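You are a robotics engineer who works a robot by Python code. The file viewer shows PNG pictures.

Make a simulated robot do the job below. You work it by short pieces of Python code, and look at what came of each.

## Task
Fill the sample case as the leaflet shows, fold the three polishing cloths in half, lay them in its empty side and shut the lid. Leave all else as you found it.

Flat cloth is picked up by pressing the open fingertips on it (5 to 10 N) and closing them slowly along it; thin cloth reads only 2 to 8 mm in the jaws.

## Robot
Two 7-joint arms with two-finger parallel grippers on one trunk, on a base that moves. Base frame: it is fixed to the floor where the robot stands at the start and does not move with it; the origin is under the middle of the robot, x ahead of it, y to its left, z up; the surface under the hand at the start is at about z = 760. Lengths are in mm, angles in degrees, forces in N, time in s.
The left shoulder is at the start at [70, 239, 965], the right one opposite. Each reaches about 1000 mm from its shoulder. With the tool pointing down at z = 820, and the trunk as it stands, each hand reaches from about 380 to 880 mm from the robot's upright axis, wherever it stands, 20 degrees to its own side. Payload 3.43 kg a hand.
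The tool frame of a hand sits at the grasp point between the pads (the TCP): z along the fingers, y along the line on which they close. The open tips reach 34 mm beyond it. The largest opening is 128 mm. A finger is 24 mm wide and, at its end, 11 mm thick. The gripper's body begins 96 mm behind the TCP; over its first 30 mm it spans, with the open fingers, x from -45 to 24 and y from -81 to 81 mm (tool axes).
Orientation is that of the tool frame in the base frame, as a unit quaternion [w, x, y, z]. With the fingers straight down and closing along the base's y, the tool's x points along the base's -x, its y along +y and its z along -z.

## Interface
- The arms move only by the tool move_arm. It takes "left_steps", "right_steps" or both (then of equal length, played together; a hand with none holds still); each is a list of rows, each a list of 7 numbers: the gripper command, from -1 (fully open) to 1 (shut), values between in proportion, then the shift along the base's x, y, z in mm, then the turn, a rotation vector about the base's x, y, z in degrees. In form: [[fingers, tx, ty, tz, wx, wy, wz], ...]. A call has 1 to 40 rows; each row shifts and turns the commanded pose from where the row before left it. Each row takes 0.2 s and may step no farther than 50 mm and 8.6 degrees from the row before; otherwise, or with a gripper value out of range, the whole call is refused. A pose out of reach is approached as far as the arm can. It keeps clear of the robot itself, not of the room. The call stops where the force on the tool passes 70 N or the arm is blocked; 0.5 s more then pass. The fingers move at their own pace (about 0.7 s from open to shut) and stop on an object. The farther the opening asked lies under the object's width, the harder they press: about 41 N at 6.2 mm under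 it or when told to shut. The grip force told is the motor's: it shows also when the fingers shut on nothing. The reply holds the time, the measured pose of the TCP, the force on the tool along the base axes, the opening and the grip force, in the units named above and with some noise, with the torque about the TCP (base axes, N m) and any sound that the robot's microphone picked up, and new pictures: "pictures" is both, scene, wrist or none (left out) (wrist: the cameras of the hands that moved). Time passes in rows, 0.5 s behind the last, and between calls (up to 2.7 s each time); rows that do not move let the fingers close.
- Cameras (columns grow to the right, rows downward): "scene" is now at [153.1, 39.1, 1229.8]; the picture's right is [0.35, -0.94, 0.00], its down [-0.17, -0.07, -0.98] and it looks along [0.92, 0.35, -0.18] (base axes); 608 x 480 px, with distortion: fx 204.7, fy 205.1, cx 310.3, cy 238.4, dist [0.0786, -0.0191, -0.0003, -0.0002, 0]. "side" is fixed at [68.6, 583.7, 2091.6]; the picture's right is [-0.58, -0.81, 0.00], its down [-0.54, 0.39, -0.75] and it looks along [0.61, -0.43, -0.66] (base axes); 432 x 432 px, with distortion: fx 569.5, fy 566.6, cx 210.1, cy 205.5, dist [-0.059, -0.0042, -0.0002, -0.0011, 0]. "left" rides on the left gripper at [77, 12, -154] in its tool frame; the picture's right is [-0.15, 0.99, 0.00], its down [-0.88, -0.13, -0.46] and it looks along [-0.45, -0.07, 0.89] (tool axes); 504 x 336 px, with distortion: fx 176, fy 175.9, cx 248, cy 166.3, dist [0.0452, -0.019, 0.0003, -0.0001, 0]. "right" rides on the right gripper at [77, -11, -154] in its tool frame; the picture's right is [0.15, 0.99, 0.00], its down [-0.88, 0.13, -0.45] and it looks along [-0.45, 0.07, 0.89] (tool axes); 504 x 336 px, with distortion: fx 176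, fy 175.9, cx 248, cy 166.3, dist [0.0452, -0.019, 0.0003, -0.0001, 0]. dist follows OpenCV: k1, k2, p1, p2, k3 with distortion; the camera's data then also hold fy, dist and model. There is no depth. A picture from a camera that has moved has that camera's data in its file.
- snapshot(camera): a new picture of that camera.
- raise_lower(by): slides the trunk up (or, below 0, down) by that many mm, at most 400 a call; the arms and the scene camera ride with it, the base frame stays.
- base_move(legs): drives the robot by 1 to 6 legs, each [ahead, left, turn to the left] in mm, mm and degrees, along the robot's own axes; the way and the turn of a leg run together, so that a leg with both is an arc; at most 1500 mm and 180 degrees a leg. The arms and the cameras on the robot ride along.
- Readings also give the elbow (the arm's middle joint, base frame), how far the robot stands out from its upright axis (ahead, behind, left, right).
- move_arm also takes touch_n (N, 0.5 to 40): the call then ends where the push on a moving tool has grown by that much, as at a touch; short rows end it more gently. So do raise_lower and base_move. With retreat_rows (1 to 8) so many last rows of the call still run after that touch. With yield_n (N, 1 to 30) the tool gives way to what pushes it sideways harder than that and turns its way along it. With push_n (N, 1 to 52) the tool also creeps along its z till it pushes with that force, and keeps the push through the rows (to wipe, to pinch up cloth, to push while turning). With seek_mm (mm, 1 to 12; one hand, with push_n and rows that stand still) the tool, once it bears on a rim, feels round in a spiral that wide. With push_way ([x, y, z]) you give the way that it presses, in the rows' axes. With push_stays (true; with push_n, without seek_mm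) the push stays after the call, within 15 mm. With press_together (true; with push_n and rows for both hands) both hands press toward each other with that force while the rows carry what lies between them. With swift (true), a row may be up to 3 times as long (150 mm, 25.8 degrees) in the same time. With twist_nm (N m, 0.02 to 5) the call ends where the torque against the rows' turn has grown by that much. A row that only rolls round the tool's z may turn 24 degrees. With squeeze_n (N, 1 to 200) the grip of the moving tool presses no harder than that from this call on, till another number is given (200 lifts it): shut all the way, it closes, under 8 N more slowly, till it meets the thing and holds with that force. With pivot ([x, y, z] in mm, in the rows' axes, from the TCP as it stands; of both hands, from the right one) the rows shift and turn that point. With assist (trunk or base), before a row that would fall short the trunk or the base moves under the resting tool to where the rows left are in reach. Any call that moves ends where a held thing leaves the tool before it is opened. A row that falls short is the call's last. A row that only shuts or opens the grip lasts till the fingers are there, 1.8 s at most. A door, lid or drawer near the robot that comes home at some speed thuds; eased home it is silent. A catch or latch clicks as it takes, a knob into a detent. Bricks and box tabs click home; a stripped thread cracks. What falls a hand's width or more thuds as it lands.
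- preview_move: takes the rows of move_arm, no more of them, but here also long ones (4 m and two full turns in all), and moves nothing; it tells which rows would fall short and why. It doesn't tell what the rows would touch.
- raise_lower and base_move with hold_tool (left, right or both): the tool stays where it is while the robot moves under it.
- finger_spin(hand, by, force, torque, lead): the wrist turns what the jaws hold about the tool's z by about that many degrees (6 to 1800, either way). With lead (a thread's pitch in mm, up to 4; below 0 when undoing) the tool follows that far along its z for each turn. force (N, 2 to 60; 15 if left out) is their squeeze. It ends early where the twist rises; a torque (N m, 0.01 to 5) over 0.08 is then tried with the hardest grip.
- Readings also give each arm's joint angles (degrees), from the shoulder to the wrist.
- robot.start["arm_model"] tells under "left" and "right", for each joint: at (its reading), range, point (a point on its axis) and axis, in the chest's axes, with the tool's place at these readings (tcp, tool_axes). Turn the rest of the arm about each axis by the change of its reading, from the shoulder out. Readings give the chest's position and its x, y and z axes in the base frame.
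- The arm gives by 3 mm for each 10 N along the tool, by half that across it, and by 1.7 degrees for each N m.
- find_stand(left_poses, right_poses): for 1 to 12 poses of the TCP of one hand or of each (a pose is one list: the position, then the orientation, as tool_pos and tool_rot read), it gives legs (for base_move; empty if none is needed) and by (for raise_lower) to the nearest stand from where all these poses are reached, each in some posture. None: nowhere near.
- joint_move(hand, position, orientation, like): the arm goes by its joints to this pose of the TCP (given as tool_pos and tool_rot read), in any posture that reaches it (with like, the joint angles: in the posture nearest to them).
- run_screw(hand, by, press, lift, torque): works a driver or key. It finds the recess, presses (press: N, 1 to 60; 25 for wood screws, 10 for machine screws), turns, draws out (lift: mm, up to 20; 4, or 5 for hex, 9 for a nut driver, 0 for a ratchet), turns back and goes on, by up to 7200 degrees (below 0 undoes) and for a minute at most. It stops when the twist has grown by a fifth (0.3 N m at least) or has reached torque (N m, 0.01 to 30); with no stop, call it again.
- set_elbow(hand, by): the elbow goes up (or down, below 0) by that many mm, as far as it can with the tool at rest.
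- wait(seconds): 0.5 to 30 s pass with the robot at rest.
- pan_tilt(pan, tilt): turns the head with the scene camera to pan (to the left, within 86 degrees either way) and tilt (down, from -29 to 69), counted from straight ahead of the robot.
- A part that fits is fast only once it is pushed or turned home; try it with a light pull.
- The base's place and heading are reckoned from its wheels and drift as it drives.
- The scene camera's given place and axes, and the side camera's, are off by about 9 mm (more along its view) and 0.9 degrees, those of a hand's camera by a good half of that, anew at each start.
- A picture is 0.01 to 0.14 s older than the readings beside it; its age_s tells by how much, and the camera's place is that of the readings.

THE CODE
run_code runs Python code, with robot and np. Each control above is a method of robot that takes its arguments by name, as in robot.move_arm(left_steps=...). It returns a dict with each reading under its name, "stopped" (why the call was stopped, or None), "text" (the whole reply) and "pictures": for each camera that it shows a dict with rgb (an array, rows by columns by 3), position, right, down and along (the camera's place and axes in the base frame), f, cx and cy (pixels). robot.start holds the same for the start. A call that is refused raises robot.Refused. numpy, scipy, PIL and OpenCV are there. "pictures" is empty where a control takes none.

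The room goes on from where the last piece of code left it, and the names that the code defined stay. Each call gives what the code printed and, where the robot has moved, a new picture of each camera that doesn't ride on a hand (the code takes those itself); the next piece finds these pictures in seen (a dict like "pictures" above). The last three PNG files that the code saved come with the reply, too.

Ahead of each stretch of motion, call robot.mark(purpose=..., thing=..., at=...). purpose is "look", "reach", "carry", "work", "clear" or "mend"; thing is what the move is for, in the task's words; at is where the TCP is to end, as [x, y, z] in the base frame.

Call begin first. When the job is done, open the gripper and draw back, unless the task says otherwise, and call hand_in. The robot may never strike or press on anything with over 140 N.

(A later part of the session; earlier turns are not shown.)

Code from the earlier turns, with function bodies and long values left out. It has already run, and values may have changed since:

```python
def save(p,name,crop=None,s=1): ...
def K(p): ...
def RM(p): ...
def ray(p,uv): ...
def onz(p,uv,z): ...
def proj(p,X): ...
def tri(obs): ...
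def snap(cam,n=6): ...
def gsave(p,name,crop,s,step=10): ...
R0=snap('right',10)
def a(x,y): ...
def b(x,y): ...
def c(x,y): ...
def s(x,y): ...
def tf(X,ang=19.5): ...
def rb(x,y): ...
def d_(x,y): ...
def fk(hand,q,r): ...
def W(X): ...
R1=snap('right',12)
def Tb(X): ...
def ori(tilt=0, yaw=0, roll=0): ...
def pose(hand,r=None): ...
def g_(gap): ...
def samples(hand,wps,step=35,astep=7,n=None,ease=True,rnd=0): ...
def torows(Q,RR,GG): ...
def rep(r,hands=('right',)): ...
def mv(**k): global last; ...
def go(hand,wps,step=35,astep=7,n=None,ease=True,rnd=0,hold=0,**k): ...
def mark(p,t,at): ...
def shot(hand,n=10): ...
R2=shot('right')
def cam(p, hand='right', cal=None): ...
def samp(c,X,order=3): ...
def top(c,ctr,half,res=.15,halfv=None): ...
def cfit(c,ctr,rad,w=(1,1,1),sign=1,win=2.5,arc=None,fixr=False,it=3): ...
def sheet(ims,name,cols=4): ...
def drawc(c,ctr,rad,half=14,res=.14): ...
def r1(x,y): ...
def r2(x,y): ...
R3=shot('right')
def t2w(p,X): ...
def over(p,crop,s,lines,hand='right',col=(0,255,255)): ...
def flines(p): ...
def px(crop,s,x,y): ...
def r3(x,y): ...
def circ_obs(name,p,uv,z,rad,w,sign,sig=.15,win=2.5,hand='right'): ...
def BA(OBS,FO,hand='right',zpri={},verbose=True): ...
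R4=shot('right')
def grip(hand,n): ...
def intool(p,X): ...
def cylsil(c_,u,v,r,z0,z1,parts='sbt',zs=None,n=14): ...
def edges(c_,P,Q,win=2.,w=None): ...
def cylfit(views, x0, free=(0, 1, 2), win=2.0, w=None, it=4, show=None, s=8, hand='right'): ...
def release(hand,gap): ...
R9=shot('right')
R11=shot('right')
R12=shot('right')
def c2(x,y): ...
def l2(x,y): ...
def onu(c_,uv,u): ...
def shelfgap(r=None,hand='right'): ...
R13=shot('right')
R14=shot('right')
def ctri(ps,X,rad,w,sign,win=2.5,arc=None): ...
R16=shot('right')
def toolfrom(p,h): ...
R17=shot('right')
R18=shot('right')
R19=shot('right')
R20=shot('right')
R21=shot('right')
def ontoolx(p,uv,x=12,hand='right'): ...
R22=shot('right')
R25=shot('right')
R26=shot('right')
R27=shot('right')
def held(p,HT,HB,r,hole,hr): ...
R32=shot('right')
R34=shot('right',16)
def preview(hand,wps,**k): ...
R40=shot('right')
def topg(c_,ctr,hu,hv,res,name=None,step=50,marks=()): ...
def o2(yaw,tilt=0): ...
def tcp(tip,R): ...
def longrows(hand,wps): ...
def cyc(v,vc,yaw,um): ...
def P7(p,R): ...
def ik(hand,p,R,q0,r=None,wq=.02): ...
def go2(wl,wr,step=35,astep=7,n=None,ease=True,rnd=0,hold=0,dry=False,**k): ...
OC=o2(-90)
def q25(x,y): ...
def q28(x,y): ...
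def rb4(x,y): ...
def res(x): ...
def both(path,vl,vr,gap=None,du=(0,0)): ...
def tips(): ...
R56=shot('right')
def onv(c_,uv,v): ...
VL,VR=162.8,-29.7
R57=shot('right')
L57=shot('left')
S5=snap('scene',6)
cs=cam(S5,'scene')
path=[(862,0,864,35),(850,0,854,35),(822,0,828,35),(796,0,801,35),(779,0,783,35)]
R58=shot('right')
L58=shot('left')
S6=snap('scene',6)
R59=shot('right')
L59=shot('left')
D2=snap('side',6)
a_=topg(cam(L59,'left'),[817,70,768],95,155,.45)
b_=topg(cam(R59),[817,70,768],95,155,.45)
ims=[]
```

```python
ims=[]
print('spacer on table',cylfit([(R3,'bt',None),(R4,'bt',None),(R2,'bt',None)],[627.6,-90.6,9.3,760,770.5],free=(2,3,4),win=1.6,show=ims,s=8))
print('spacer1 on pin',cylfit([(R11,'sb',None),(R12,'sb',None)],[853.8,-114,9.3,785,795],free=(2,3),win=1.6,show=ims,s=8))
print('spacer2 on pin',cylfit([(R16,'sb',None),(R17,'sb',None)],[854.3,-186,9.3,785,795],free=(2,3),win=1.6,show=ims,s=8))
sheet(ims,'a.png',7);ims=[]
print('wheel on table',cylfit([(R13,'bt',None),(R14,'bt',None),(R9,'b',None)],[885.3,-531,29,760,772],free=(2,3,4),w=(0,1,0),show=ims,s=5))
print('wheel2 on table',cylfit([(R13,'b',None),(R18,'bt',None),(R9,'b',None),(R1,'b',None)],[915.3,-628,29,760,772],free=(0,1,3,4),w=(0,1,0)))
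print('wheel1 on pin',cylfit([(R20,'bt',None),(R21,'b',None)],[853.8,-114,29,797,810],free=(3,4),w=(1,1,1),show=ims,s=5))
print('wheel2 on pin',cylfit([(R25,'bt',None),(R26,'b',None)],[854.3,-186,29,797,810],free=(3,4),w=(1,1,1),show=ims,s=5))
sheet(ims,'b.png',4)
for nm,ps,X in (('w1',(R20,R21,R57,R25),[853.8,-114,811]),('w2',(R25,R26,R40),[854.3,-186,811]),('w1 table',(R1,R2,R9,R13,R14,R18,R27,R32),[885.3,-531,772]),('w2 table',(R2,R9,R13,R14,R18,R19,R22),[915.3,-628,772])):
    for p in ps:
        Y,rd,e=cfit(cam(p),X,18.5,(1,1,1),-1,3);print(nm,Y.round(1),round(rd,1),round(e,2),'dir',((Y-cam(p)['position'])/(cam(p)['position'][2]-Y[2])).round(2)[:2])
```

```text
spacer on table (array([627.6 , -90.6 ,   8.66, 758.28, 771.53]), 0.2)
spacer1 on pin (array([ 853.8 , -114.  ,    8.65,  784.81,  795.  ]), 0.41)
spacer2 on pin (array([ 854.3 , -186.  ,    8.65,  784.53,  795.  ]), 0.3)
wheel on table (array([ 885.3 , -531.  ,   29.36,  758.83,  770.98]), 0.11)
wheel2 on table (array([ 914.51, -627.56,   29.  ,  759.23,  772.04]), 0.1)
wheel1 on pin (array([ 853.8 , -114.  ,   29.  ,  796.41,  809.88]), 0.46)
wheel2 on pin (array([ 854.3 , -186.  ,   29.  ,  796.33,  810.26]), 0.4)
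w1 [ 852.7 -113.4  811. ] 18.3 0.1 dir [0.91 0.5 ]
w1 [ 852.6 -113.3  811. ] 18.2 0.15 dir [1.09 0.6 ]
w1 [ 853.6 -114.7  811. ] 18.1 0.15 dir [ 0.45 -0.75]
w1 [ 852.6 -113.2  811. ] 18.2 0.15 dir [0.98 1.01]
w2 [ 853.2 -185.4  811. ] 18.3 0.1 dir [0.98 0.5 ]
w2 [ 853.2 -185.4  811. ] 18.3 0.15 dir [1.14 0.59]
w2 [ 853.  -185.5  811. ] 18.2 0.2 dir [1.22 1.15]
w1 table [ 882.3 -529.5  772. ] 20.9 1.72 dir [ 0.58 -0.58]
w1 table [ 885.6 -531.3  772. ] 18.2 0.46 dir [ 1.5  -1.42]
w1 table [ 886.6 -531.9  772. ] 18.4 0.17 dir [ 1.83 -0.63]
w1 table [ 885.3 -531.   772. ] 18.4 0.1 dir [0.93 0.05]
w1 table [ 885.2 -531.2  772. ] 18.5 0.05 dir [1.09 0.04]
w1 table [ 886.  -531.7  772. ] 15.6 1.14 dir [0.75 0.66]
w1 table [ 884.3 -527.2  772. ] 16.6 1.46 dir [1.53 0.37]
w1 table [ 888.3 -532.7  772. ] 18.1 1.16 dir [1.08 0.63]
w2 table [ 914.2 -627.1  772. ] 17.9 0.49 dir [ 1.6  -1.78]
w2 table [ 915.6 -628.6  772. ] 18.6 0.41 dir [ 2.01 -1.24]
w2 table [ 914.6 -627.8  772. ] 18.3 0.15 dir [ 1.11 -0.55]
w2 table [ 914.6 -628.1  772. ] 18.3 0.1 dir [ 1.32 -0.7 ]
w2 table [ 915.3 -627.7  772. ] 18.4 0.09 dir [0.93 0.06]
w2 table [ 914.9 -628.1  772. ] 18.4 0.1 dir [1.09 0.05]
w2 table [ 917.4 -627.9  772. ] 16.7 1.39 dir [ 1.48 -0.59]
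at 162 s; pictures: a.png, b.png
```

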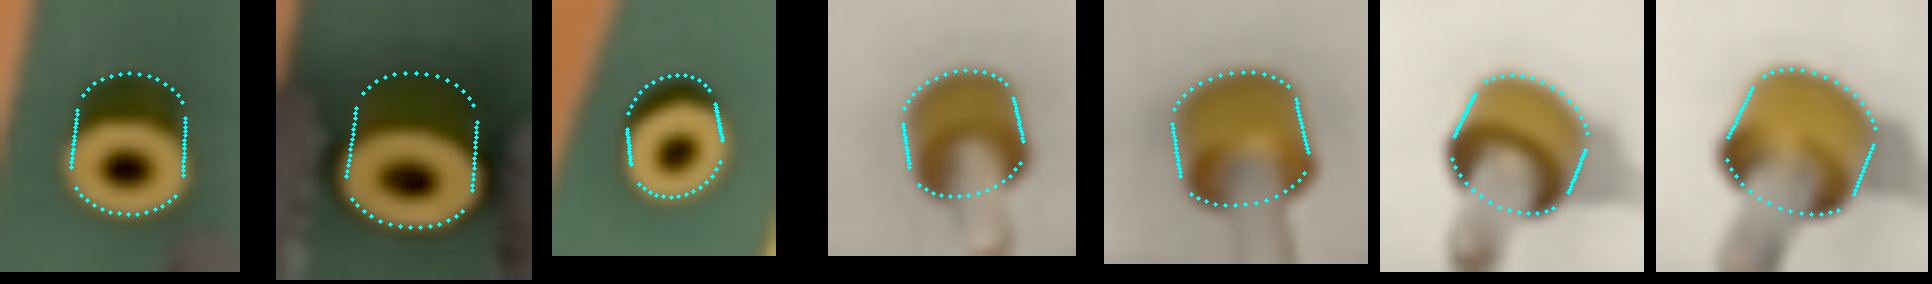

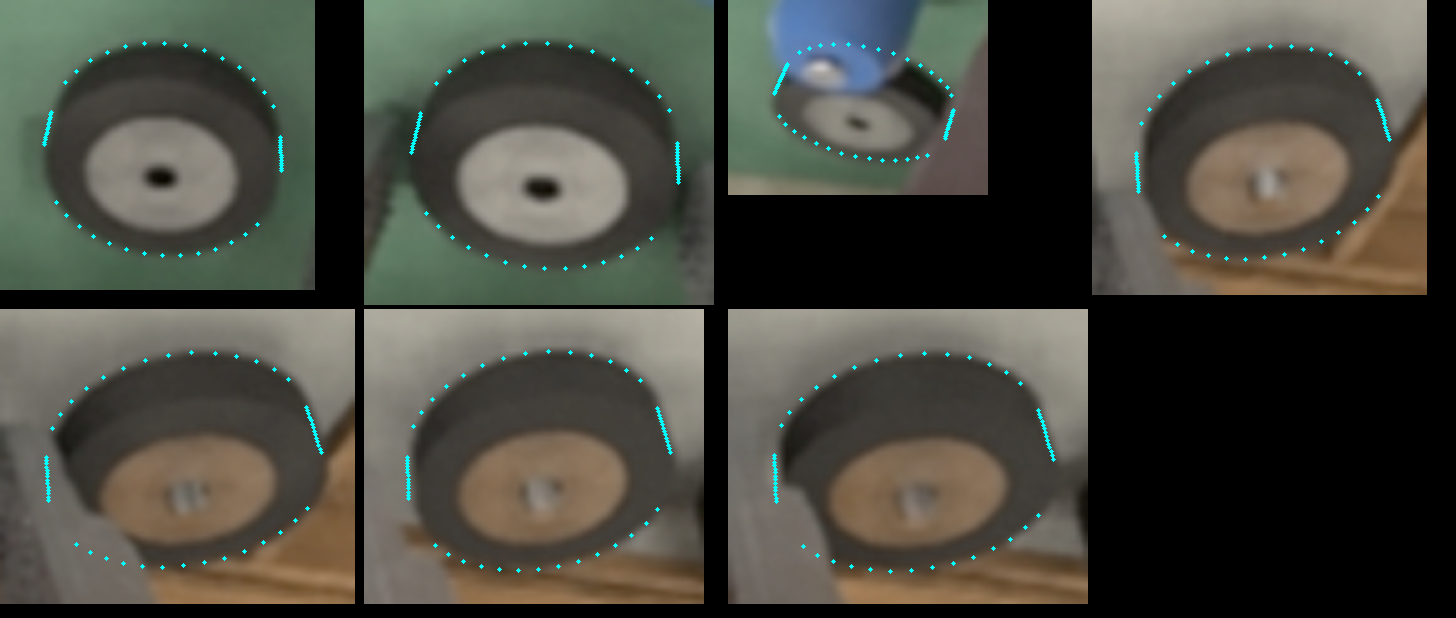

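```python
c0=cam(R0)
print(onz(c0,[(86,113),(58,66),(57,64),(85,140),(92,165)],0).round())
im=topg(c0,[300,-700,0],700,700,2,step=200);im2=topg(cam(R27),[300,-700,0],700,700,2,step=200);sheet([im,im2],'a.png')
# pink cloth outline from close right-hand views
sheet([topg(cam(R9),[612,-532,761],135,150,.5),topg(cam(R27),[612,-532,761],135,150,.5)],'b.png')
print(tf(onz(R0,[rb(326,374),rb(79,417),rb(399,573)],760)), onz(cam(R0),[rb(326,374),rb(79,417),rb(399,573),rb(639,309),rb(376,357),rb(660,527),rb(443,561),rb(993,230),rb(695,291)],761.5).round())
```

```text
[[  443. -1284.     0.]
 [  158. -1287.     0.]
 [  147. -1286.     0.]
 [  616. -1404.     0.]
 [  811. -1472.     0.]]
[[ 491.5 -417.   760. ]
 [ 486.6 -669.4  760. ]
 [ 724.9 -426.2  760. ]] [[ 496. -405.  762.]
 [ 493. -653.  762.]
 [ 727. -412.  762.]
 [ 493. -106.  762.]
 [ 489. -353.  762.]
 [ 723. -111.  762.]
 [ 720. -358.  762.]
 [ 488.  192.  762.]
 [ 487.  -55.  762.]]
at 162 s; pictures: a.png, b.png
```

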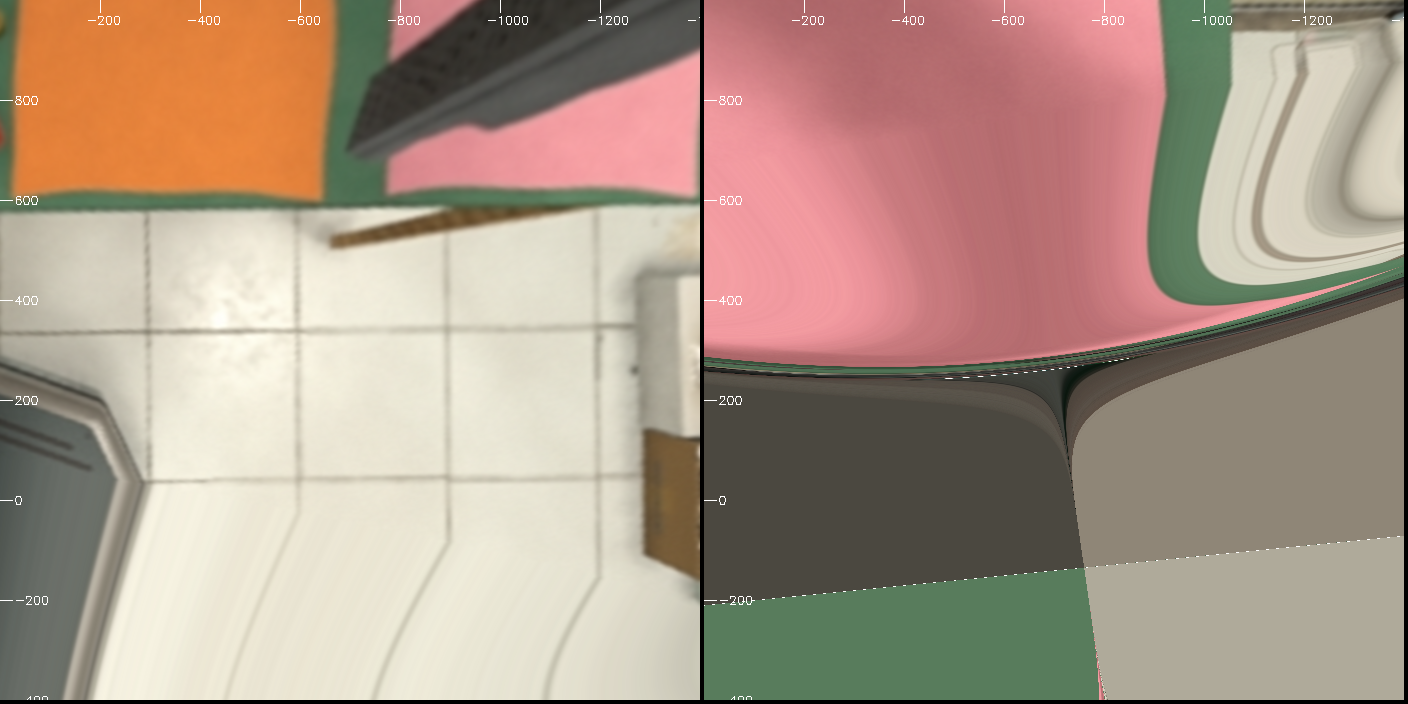

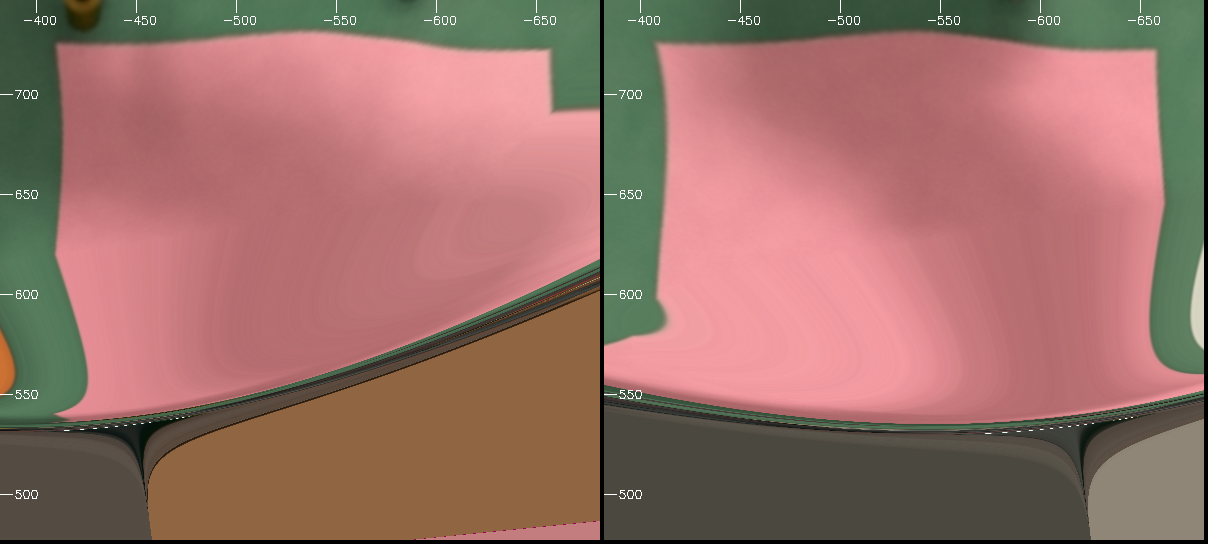

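```python
mark('reach','pink polishing cloth',[608,-630,795])
last=robot.base_move(legs=[[0,-390,0]]);print(last['robot x, y, heading'],Tb(list(last['robot x, y, heading'][:2])+[0]).round(1));rep(last,('left','right'))
wl=[([611,-436,835],OC,48)];wr=[([608,-630,835],OC,48)]
go2(wl,wr,dry=True)
go2([([660,-380,885],o2(-90,10),44),([611,-436,835],OC,48)],[([658,-573,885],o2(-90,10),44),([608,-630,835],OC,48)],step=35,rnd=1)
R60=shot('right');L60=shot('left')
a_=topg(cam(L60,'left'),[610,-532,761.5],140,160,.5);b_=topg(cam(R60),[610,-532,761.5],140,160,.5);sheet([a_,b_],'a.png')
```

```text
[342.0, -527.7, 19.8] [ 146.2 -611.6    0. ]
left pos [ 710.8 -214.1  896.7] yaw,roll,tilt [-89.5  25.5  -0.3] F [ 0.2 -1.6 -2.1] M [ 0.22 -0.16  0.12] gap 29.1 0.0 elb [ 344.   -4. 1146.]
right pos [ 712.8 -406.5  896. ] yaw,roll,tilt [-89.3  25.   -0.4] F [ 1.5 -1.3  0.7] M [0.2  0.29 0.05] gap 30.4 0.2 elb [ 569. -736. 1190.]
{'stopped': None, 'clock': 163.9, 'chest position': [347.3, -526.2, 965.4]}
10 every row is in reach
left pos [ 610.9 -435.3  834.6] yaw,roll,tilt [-89.9  -0.1  -0.1] F [ 0.5 -0.1  0. ] M [-0.03  0.1   0.  ] gap 48.1 0.1 elb [ 493. -147. 1205.]
right pos [ 607.6 -629.4  835.3] yaw,roll,tilt [-89.9   0.2   0.3] F [ 0.9 -0.  -0.2] M [-0.01  0.18  0.01] gap 48.4 0.1 elb [ 589. -954. 1162.]
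{'stopped': None, 'clock': 166.7, "left joints allow a turn about the tool's z of": [160.0, -190.0], "right joints allow a turn about the tool's z of": [210.0, -180.0], 'chest position': [347.3, -525.5, 966.2]}
at 167 s; pictures: scene, side, a.png
```

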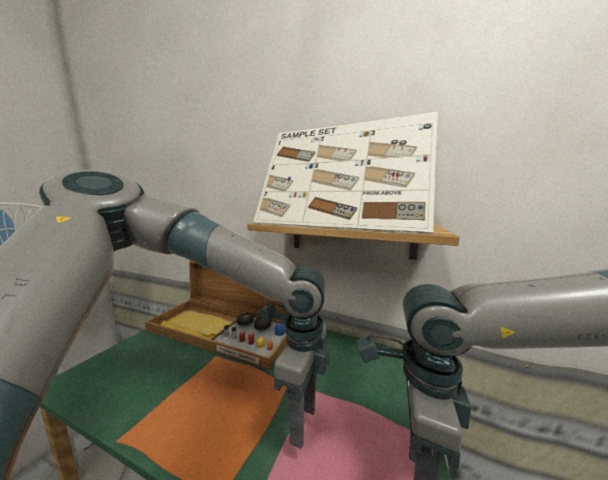

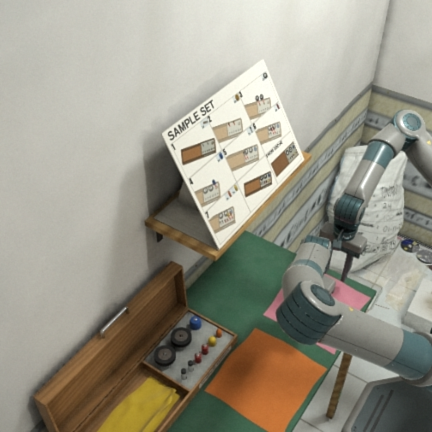

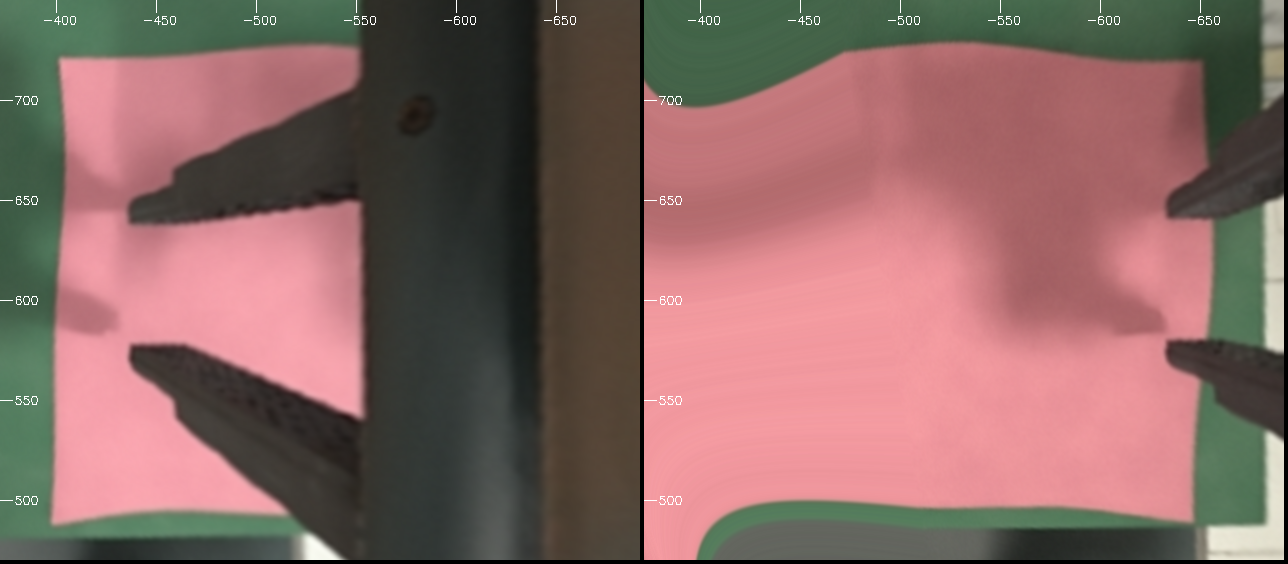

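```python
def pinch(pl,pr,G=34):
    go2([([*pl,798],OC,G)],[([*pr,797.5],OC,G)],step=14)
    rows=[[g_(G),0,0,0,0,0,0]]*4+[[g_(x),0,0,0,0,0,0] for x in (G-7,G-14,G-21,0,0)]
    mv(left_steps=rows,right_steps=rows,push_n=6.5,squeeze_n=20)
mark('work','pink polishing cloth',[605.5,-624,795])
pinch([608,-430],[605.5,-624])
R61=shot('right');L61=shot('left')
gsave(R61,'a.png',(100,0,420,230),3.5,step=20);gsave(L61,'b.png',(100,40,420,230),3.5,step=20)
```

```text
left pos [ 608.5 -430.2  798.2] yaw,roll,tilt [-90.3  -0.3   0. ] F [0.2 0.3 0. ] M [-0.08  0.03  0.  ] gap 35.1 0.1 elb [ 505. -146. 1190.]
right pos [ 605.7 -624.3  797.2] yaw,roll,tilt [-89.9  -0.2  -0.1] F [-0.3 -0.5  0.7] M [ 0.07 -0.04  0.02] gap 35.4 0.0 elb [ 602. -947. 1139.]
{'stopped': None, 'clock': 168.3, "left joints allow a turn about the tool's z of": [160.0, -180.0], "right joints allow a turn about the tool's z of": [200.0, -180.0], 'chest position': [347.4, -525.5, 966.2]}
left pos [ 607.6 -430.7  795.5] yaw,roll,tilt [-90.3   0.   -0.2] F [-2.5  0.   7. ] M [ 0.08 -0.1   0.03] gap 2.3 20.8 elb [ 506. -149. 1190.]
right pos [ 605.4 -623.8  795.1] yaw,roll,tilt [-90.2  -0.3  -0.2] F [-2.6  1.7  4.7] M [-0.12  0.02  0.  ] gap 2.3 21.2 elb [ 604. -947. 1137.]
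{'stopped': None, 'clock': 171.4, "left joints allow a turn about the tool's z of": [160.0, -180.0], "right joints allow a turn about the tool's z of": [200.0, -180.0], 'chest position': [346.3, -525.9, 966.3]}
at 171 s; pictures: scene, side, a.png, b.png
```

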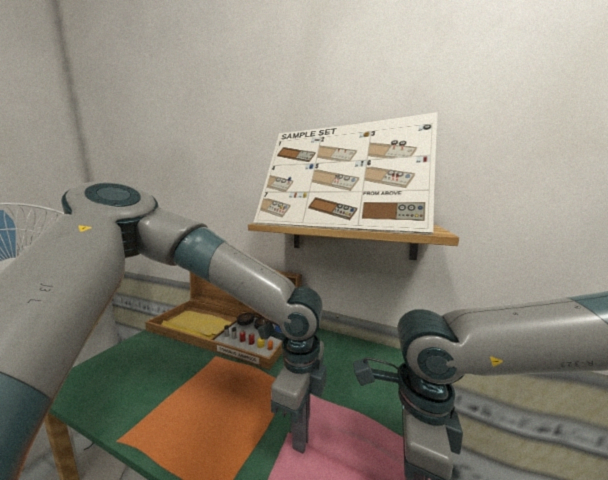

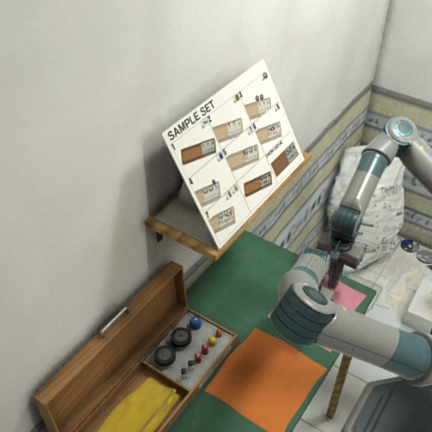

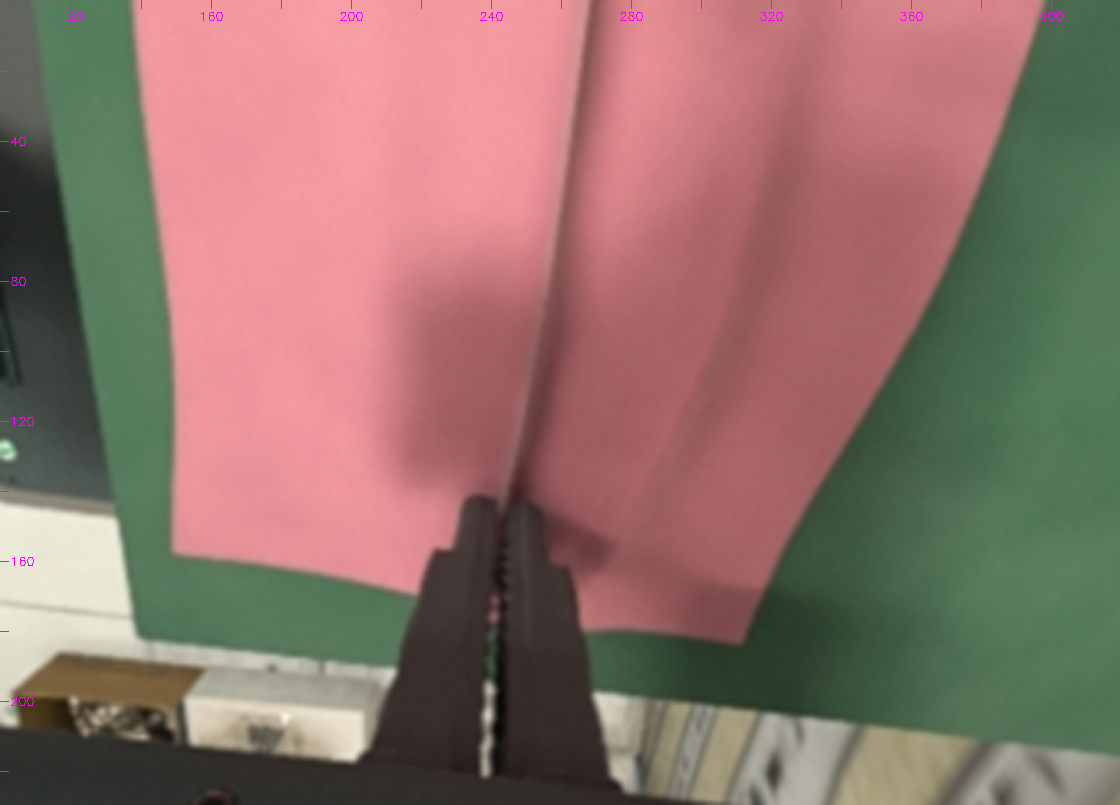

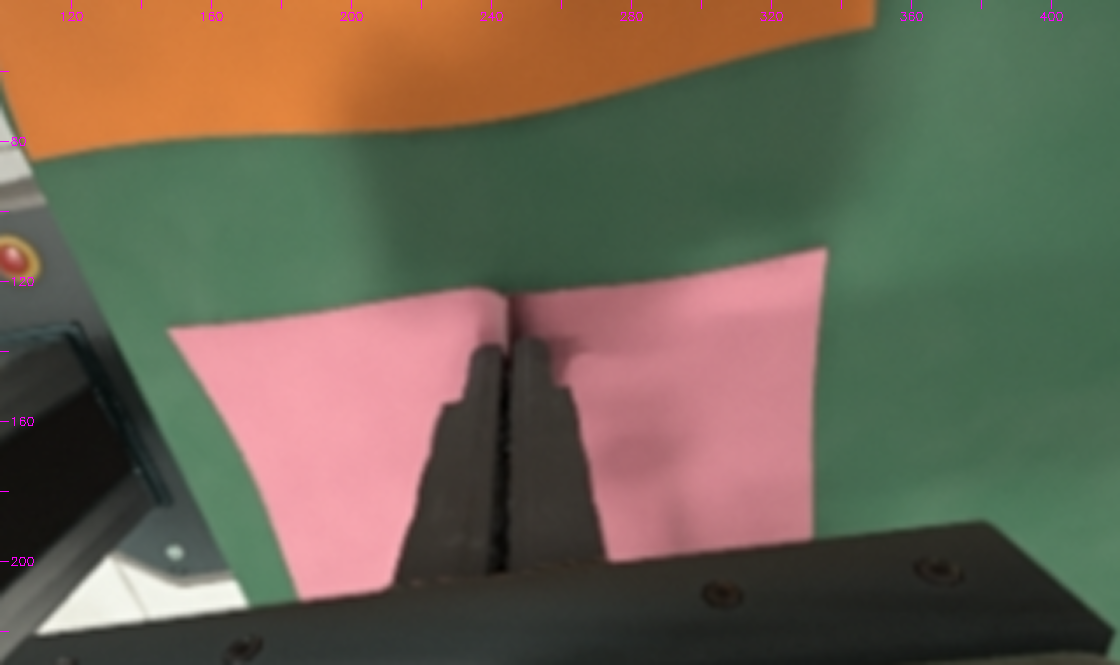

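```python
mark('work','pink polishing cloth',tcp([630,-520,912],o2(-90,20)))
path=[(606.5,0,800,0),(607,3,860,4),(612,30,900,12),(630,110,915,20)]
go2(*both(path,-430.6,-623.8,du=(1.1,-1.1)),step=22,rnd=1,dry=True)
go2(*both(path,-430.6,-623.8,du=(1.1,-1.1)),step=22,rnd=1)
R62=shot('right');L62=shot('left');S7=snap('scene',6)
gsave(R62,'a.png',(100,0,420,230),3.5,step=20);gsave(L62,'b.png',(100,40,420,230),3.5,step=20);gsave(S7,'c.png',(190,300,440,480),4.5,step=20)
```

```text
13 every row is in reach
left pos [ 620.2 -320.   944.2] yaw,roll,tilt [-89.8  19.9   0.5] F [ 0.5 -2.2 -1.7] M [ 0.09 -0.02  0.02] gap 2.1 20.8 elb [ 360.  -32. 1186.]
right pos [ 618.1 -513.6  945. ] yaw,roll,tilt [-89.9  20.1  -0.1] F [1.  0.9 0.9] M [0.07 0.27 0.01] gap 2.3 21.1 elb [ 546. -845. 1246.]
{'stopped': None, 'clock': 174.6, "left joints allow a turn about the tool's z of": [150.0, -210.0], "right joints allow a turn about the tool's z of": [200.0, -190.0], 'chest position': [346.4, -524.9, 964.8]}
at 176 s; pictures: scene, side, a.png, b.png, c.png
```

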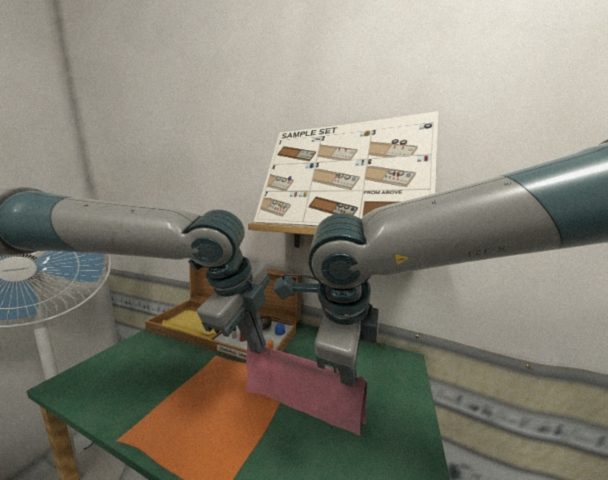

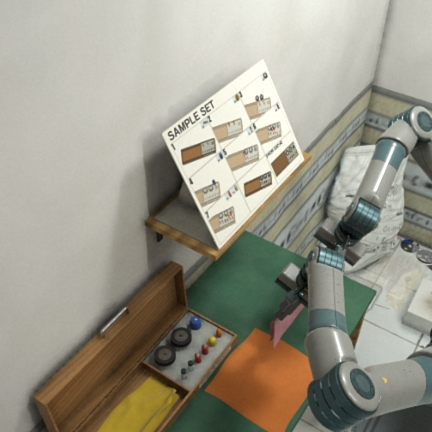

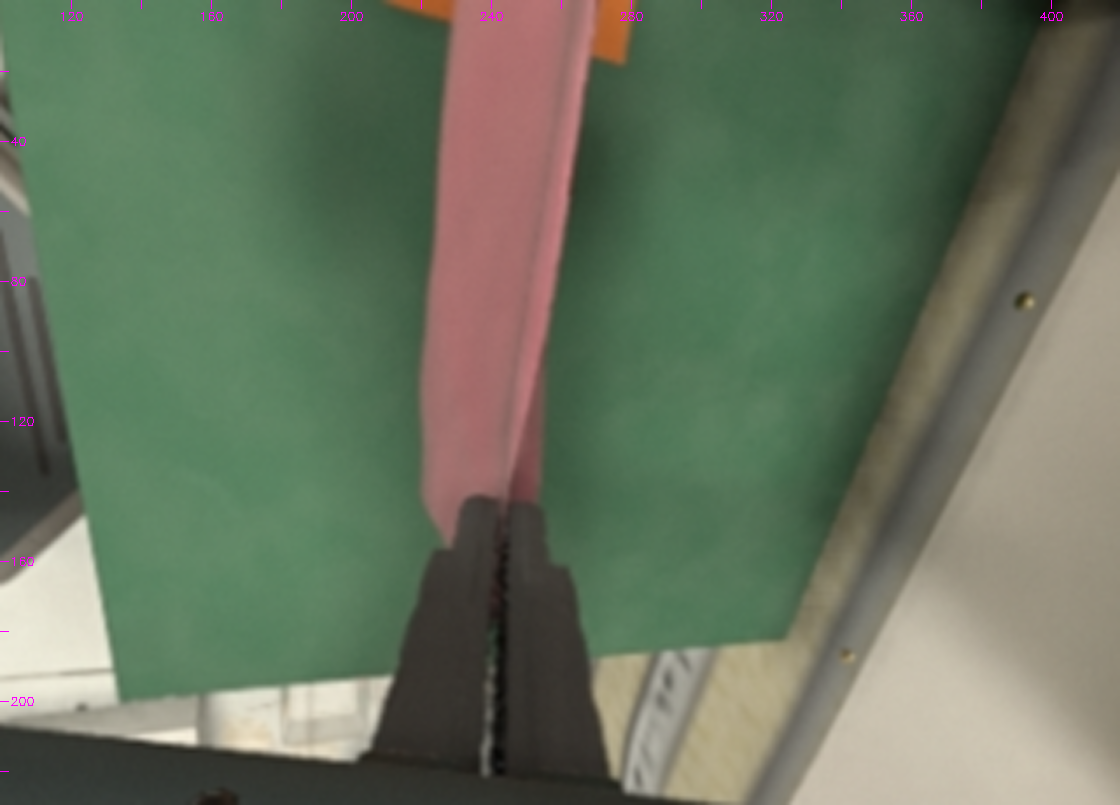

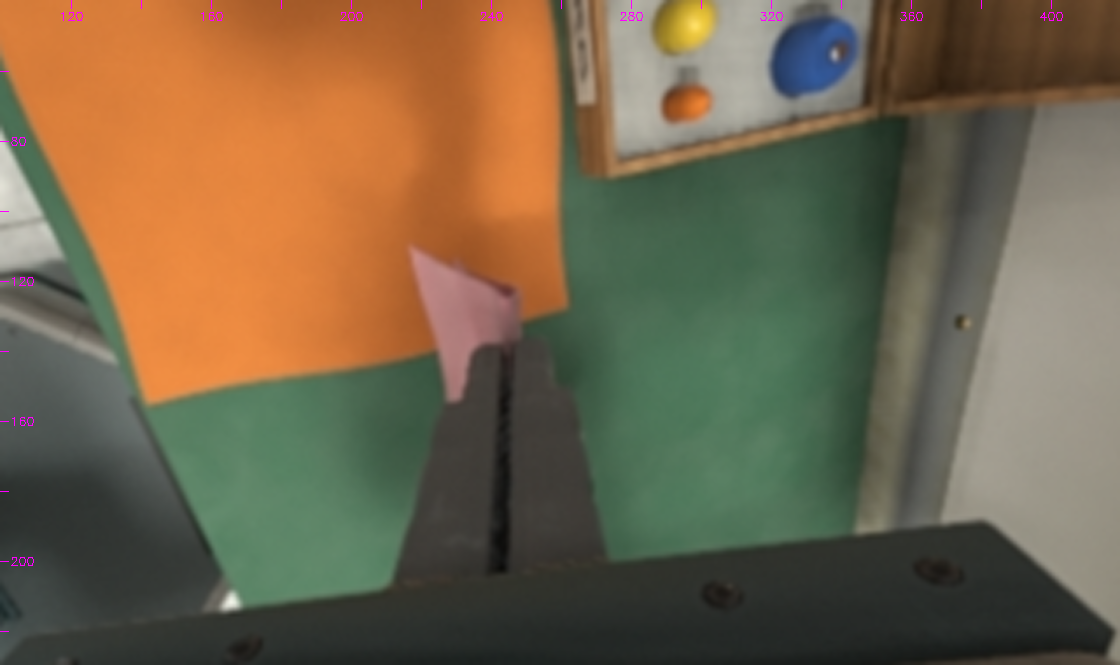

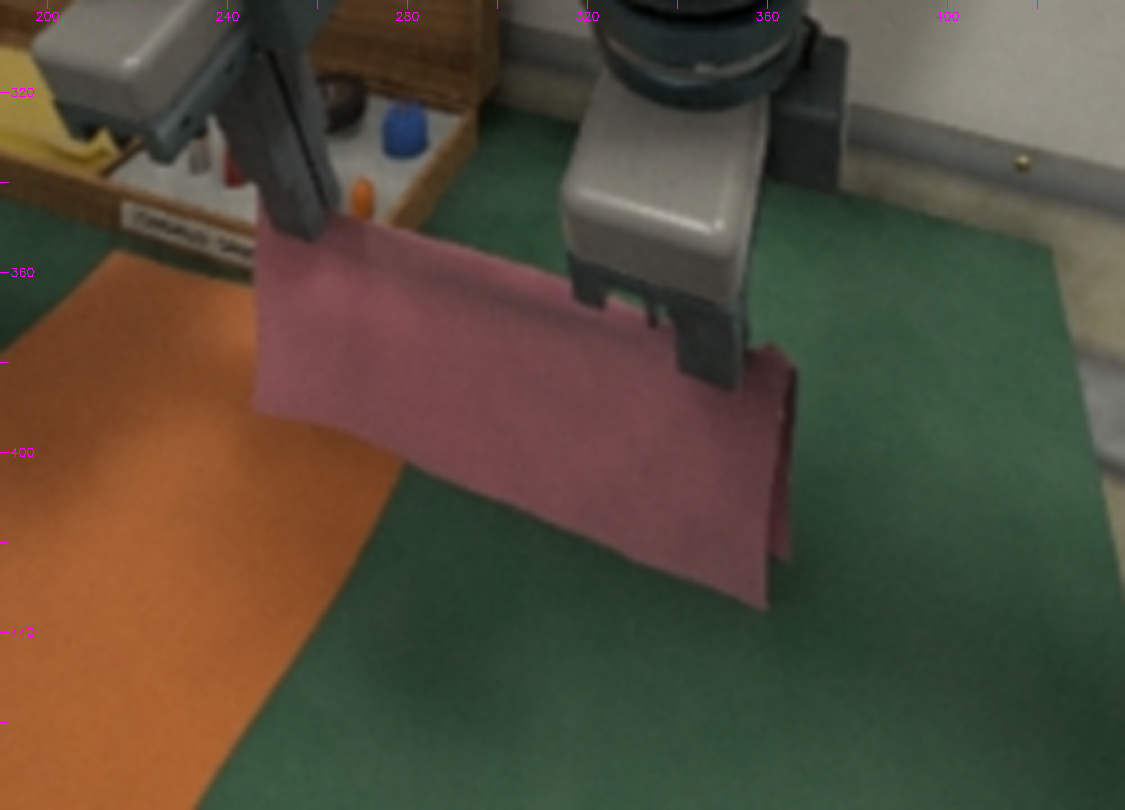

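```python
cs=cam(S7,'scene');print(tips())
print('near left',tri([(cs,px((190,300),4.5,254,411)),(cam(L62,'left'),px((100,40),3.5,411,246))]))
print('near right',tri([(cs,px((190,300),4.5,767,611)),(cam(R62),px((100,0),3.5,424,497))]))
mark('carry','pink polishing cloth',tcp([775,-30,790],o2(-90,35)))
last=robot.base_move(legs=[[0,320,0]]);print(last['robot x, y, heading'],Tb(list(last['robot x, y, heading'][:2])+[0]).round(1));rep(last,('left','right'))
R63=shot('right');L63=shot('left');S8=snap('scene',6)
a_=topg(cam(L63,'left'),[817,-40,793],120,270,.5);b_=topg(cam(R63),[817,-40,793],120,270,.5);sheet([a_,b_],'a.png',1)
```

```text
[array([ 631.7, -320.2,  912.2]), array([ 629.8, -513.5,  913.1])]
near left (array([ 624.9, -290.4,  803.9]), [[-0.5, 0.3], [0.6, 0.3]])
near right (array([ 631. , -539.9,  808.8]), [[0.8, -0.7], [-0.7, -0.9]])
[235.1, -227.6, 19.9] [ 145.6 -293.     0. ]
left pos [618.3   1.4 943.6] yaw,roll,tilt [-90.   19.8   0.5] F [ 0.8 -1.7 -1.7] M [0.01 0.06 0.01] gap 2.1 21.8 elb [ 359.  289. 1185.]
right pos [ 615.  -192.2  944.5] yaw,roll,tilt [-90.1  20.1   0. ] F [0.8 0.2 0.8] M [0.18 0.22 0.06] gap 2.3 21.3 elb [ 542. -524. 1246.]
{'stopped': None, 'clock': 178.4, 'chest position': [235.7, -221.6, 964.8]}
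at 178 s; pictures: scene, side, a.png
```

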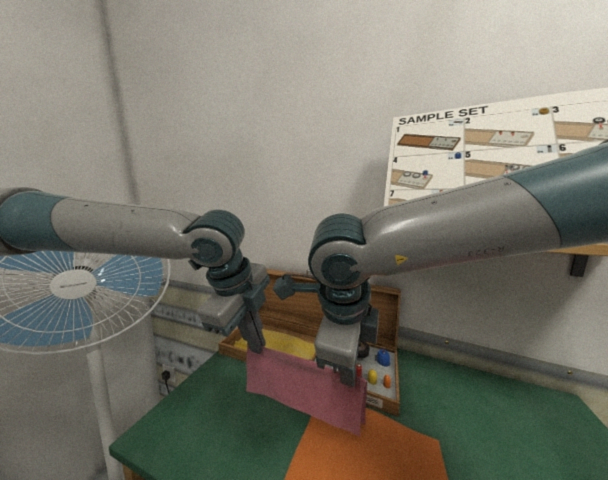

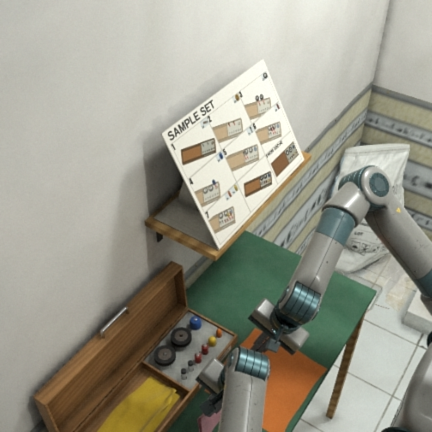

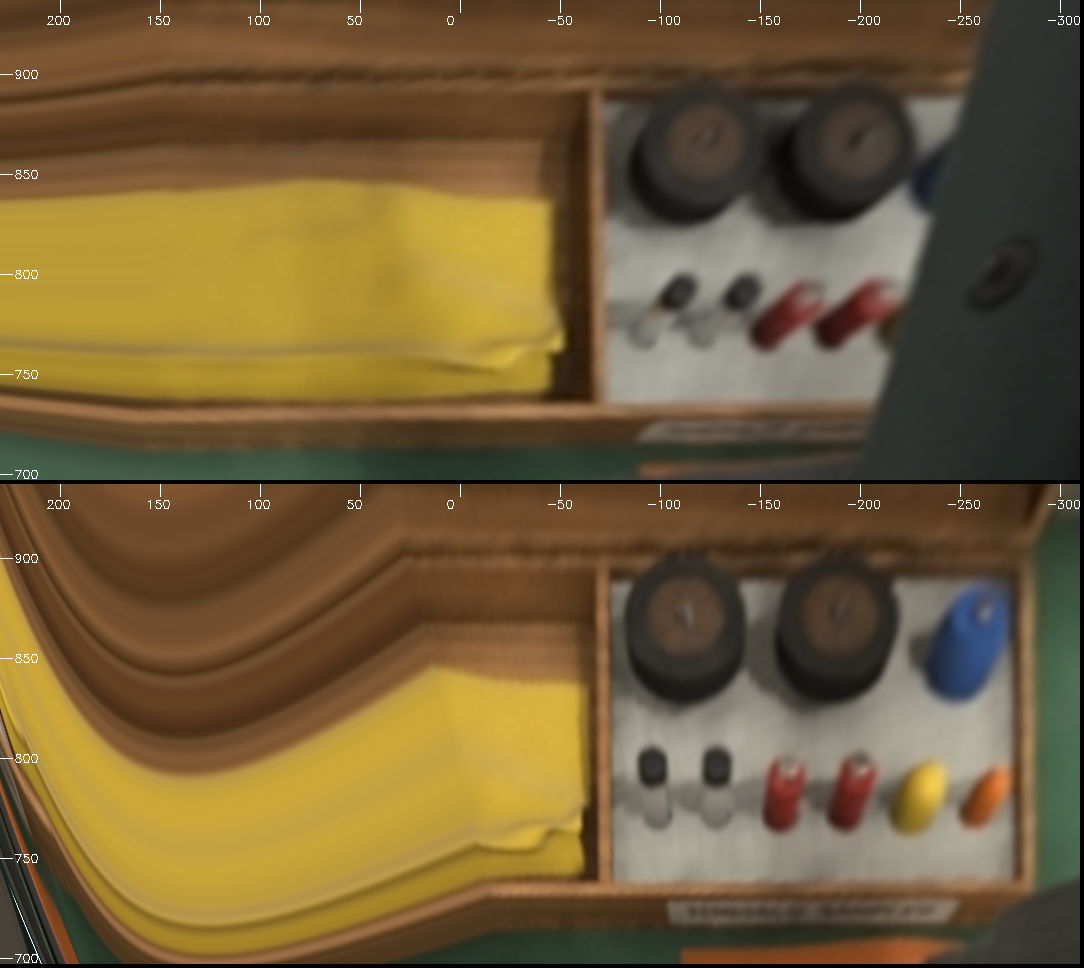

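```python
tl,tr=tips();print(tl,tr)
VL,VR=165.3,-28.3
d0=VL-tl[1]
path=[(655,-d0*.35,920,25),(710,-5,924,31),(800,0,922,35),(862,0,907,35),(871,0,888,35)]
path2=[(866,0,877,35),(854,0,867,35),(824,0,838,35),(794,0,807,35),(774,0,787,35)]
go2(*both(path+path2,VL,VR),step=26,rnd=1,dry=True)
go2(*both(path,VL,VR),step=26,rnd=1)
print(tips(),shelfgap())
R64=shot('right');L64=shot('left');S9=snap('scene',6)
gsave(R64,'a.png',(100,0,420,230),3.,step=20);gsave(L64,'b.png',(100,40,420,230),3.,step=20);gsave(S9,'c.png',(190,260,380,420),5,step=20)
```

```text
[629.9   1.1 911.6] [ 626.7 -192.3  912.6]
22 every row is in reach
left pos [851.9 164.2 915.4] yaw,roll,tilt [-90.2  35.1  -0.2] F [ 1.2 -2.9 -3.5] M [ 0.24 -0.17  0.22] gap 2.3 21.3 elb [ 404.  302. 1124.]
right pos [851.7 -28.7 915.7] yaw,roll,tilt [-90.3  35.1  -0.4] F [0.9 0.1 1.8] M [0.13 0.37 0.03] gap 2.3 20.8 elb [ 568. -339. 1124.]
{'stopped': None, 'clock': 182.2, "left joints allow a turn about the tool's z of": [110.0, -220.0], "right joints allow a turn about the tool's z of": [180.0, -150.0], 'chest position': [236.4, -220.6, 964.9]}
[array([871.4, 164.2, 887.6]), array([871.2, -28.6, 887.9])] 64
at 183 s; pictures: scene, side, a.png, b.png, c.png
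```

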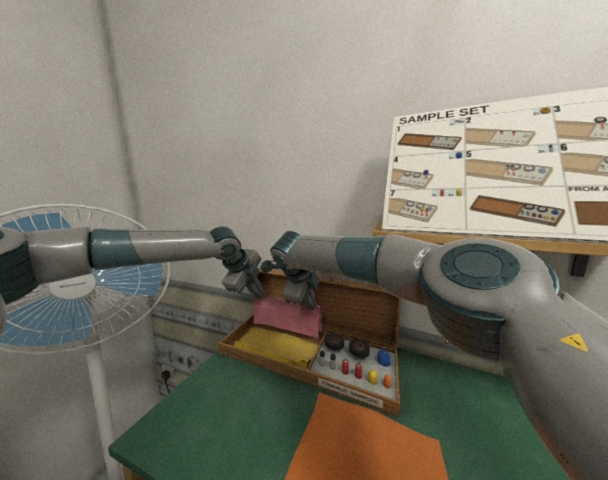

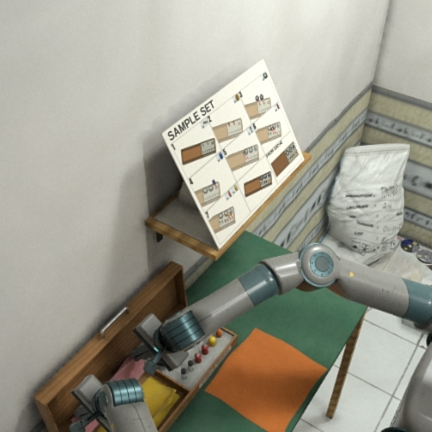

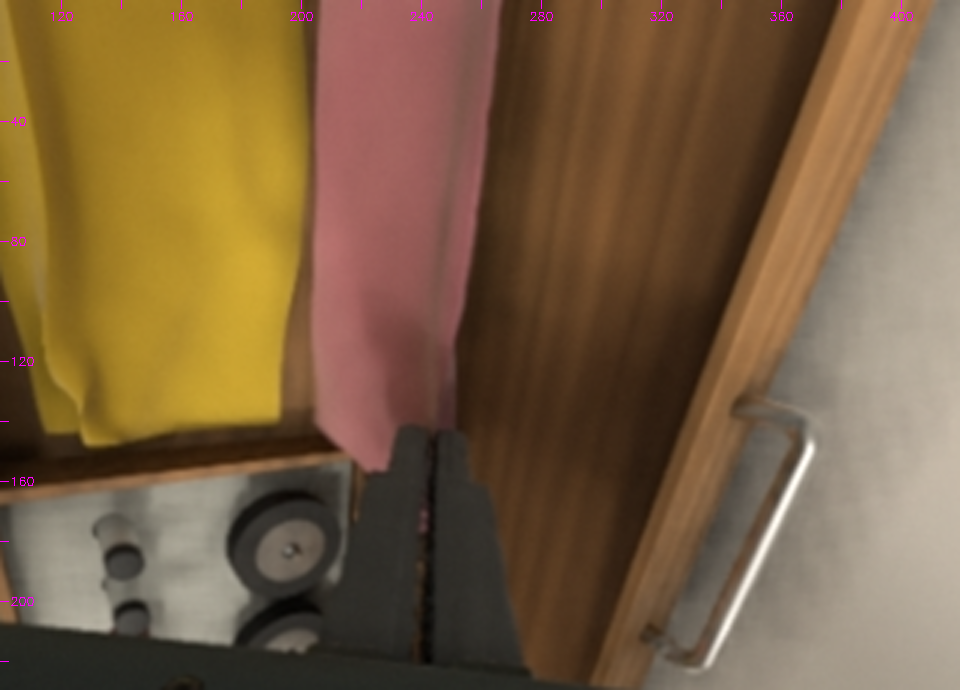

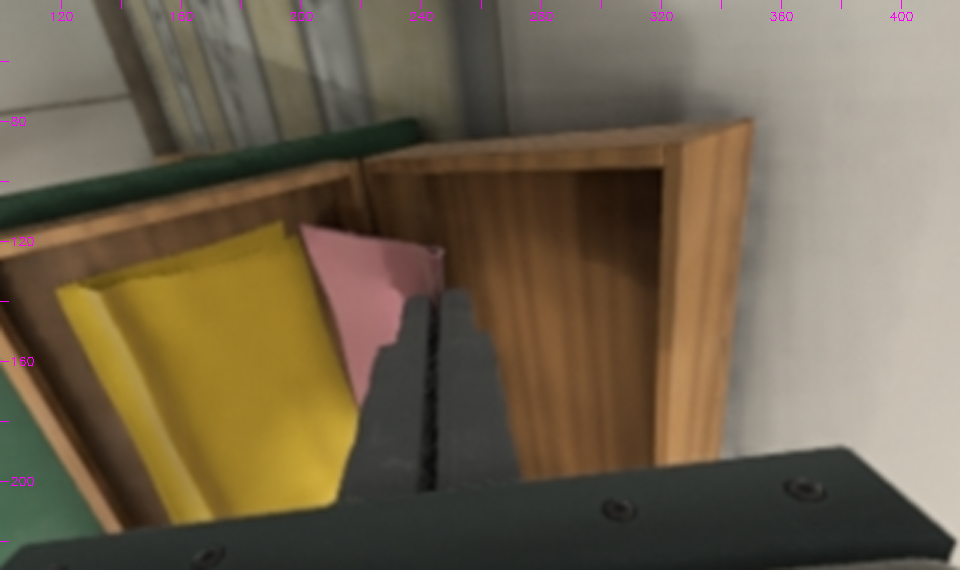

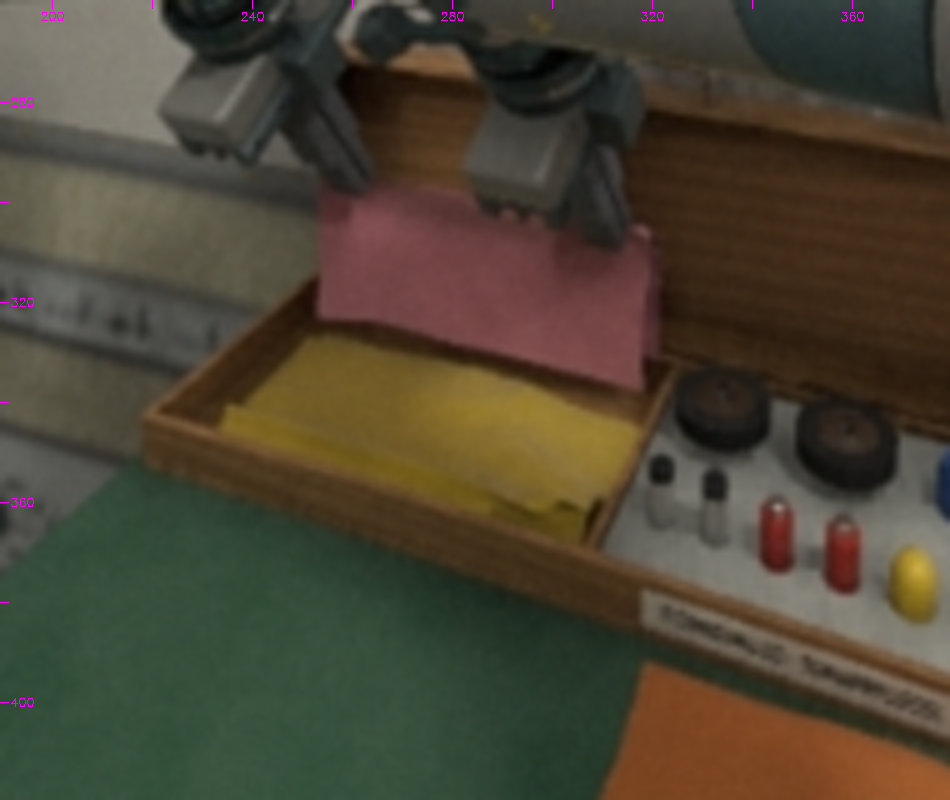

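```python
path2=[(866,0,877,35),(854,0,867,35),(824,0,838,35),(794,0,808,35),(773,0,790,35)]
go2(*both(path2,VL-.5,VR),step=10,rnd=1)
print(tips())
R65=shot('right');L65=shot('left')
gsave(R65,'a.png',(150,0,400,230),4,step=20);gsave(L65,'b.png',(150,60,400,230),4,step=20)
```

```text
left pos [753.8 165.2 818.6] yaw,roll,tilt [-90.   34.7   0.1] F [ 0.5 -2.7 -2.2] M [ 0.2  -0.13  0.15] gap 2.3 21.6 elb [ 338.  350. 1061.]
right pos [754.  -28.1 817.7] yaw,roll,tilt [-89.9  34.9   0.2] F [2.1 0.8 1.9] M [0.1  0.54 0.01] gap 2.3 21.2 elb [ 575. -349. 1121.]
{'stopped': None, 'clock': 186.4, "left joints allow a turn about the tool's z of": [130.0, -210.0], "right joints allow a turn about the tool's z of": [160.0, -180.0], 'chest position': [235.7, -220.7, 964.7]}
[array([773.1, 165.1, 790.7]), array([773.4, -28.2, 789.8])]
at 186 s; pictures: scene, side, a.png, b.png
```

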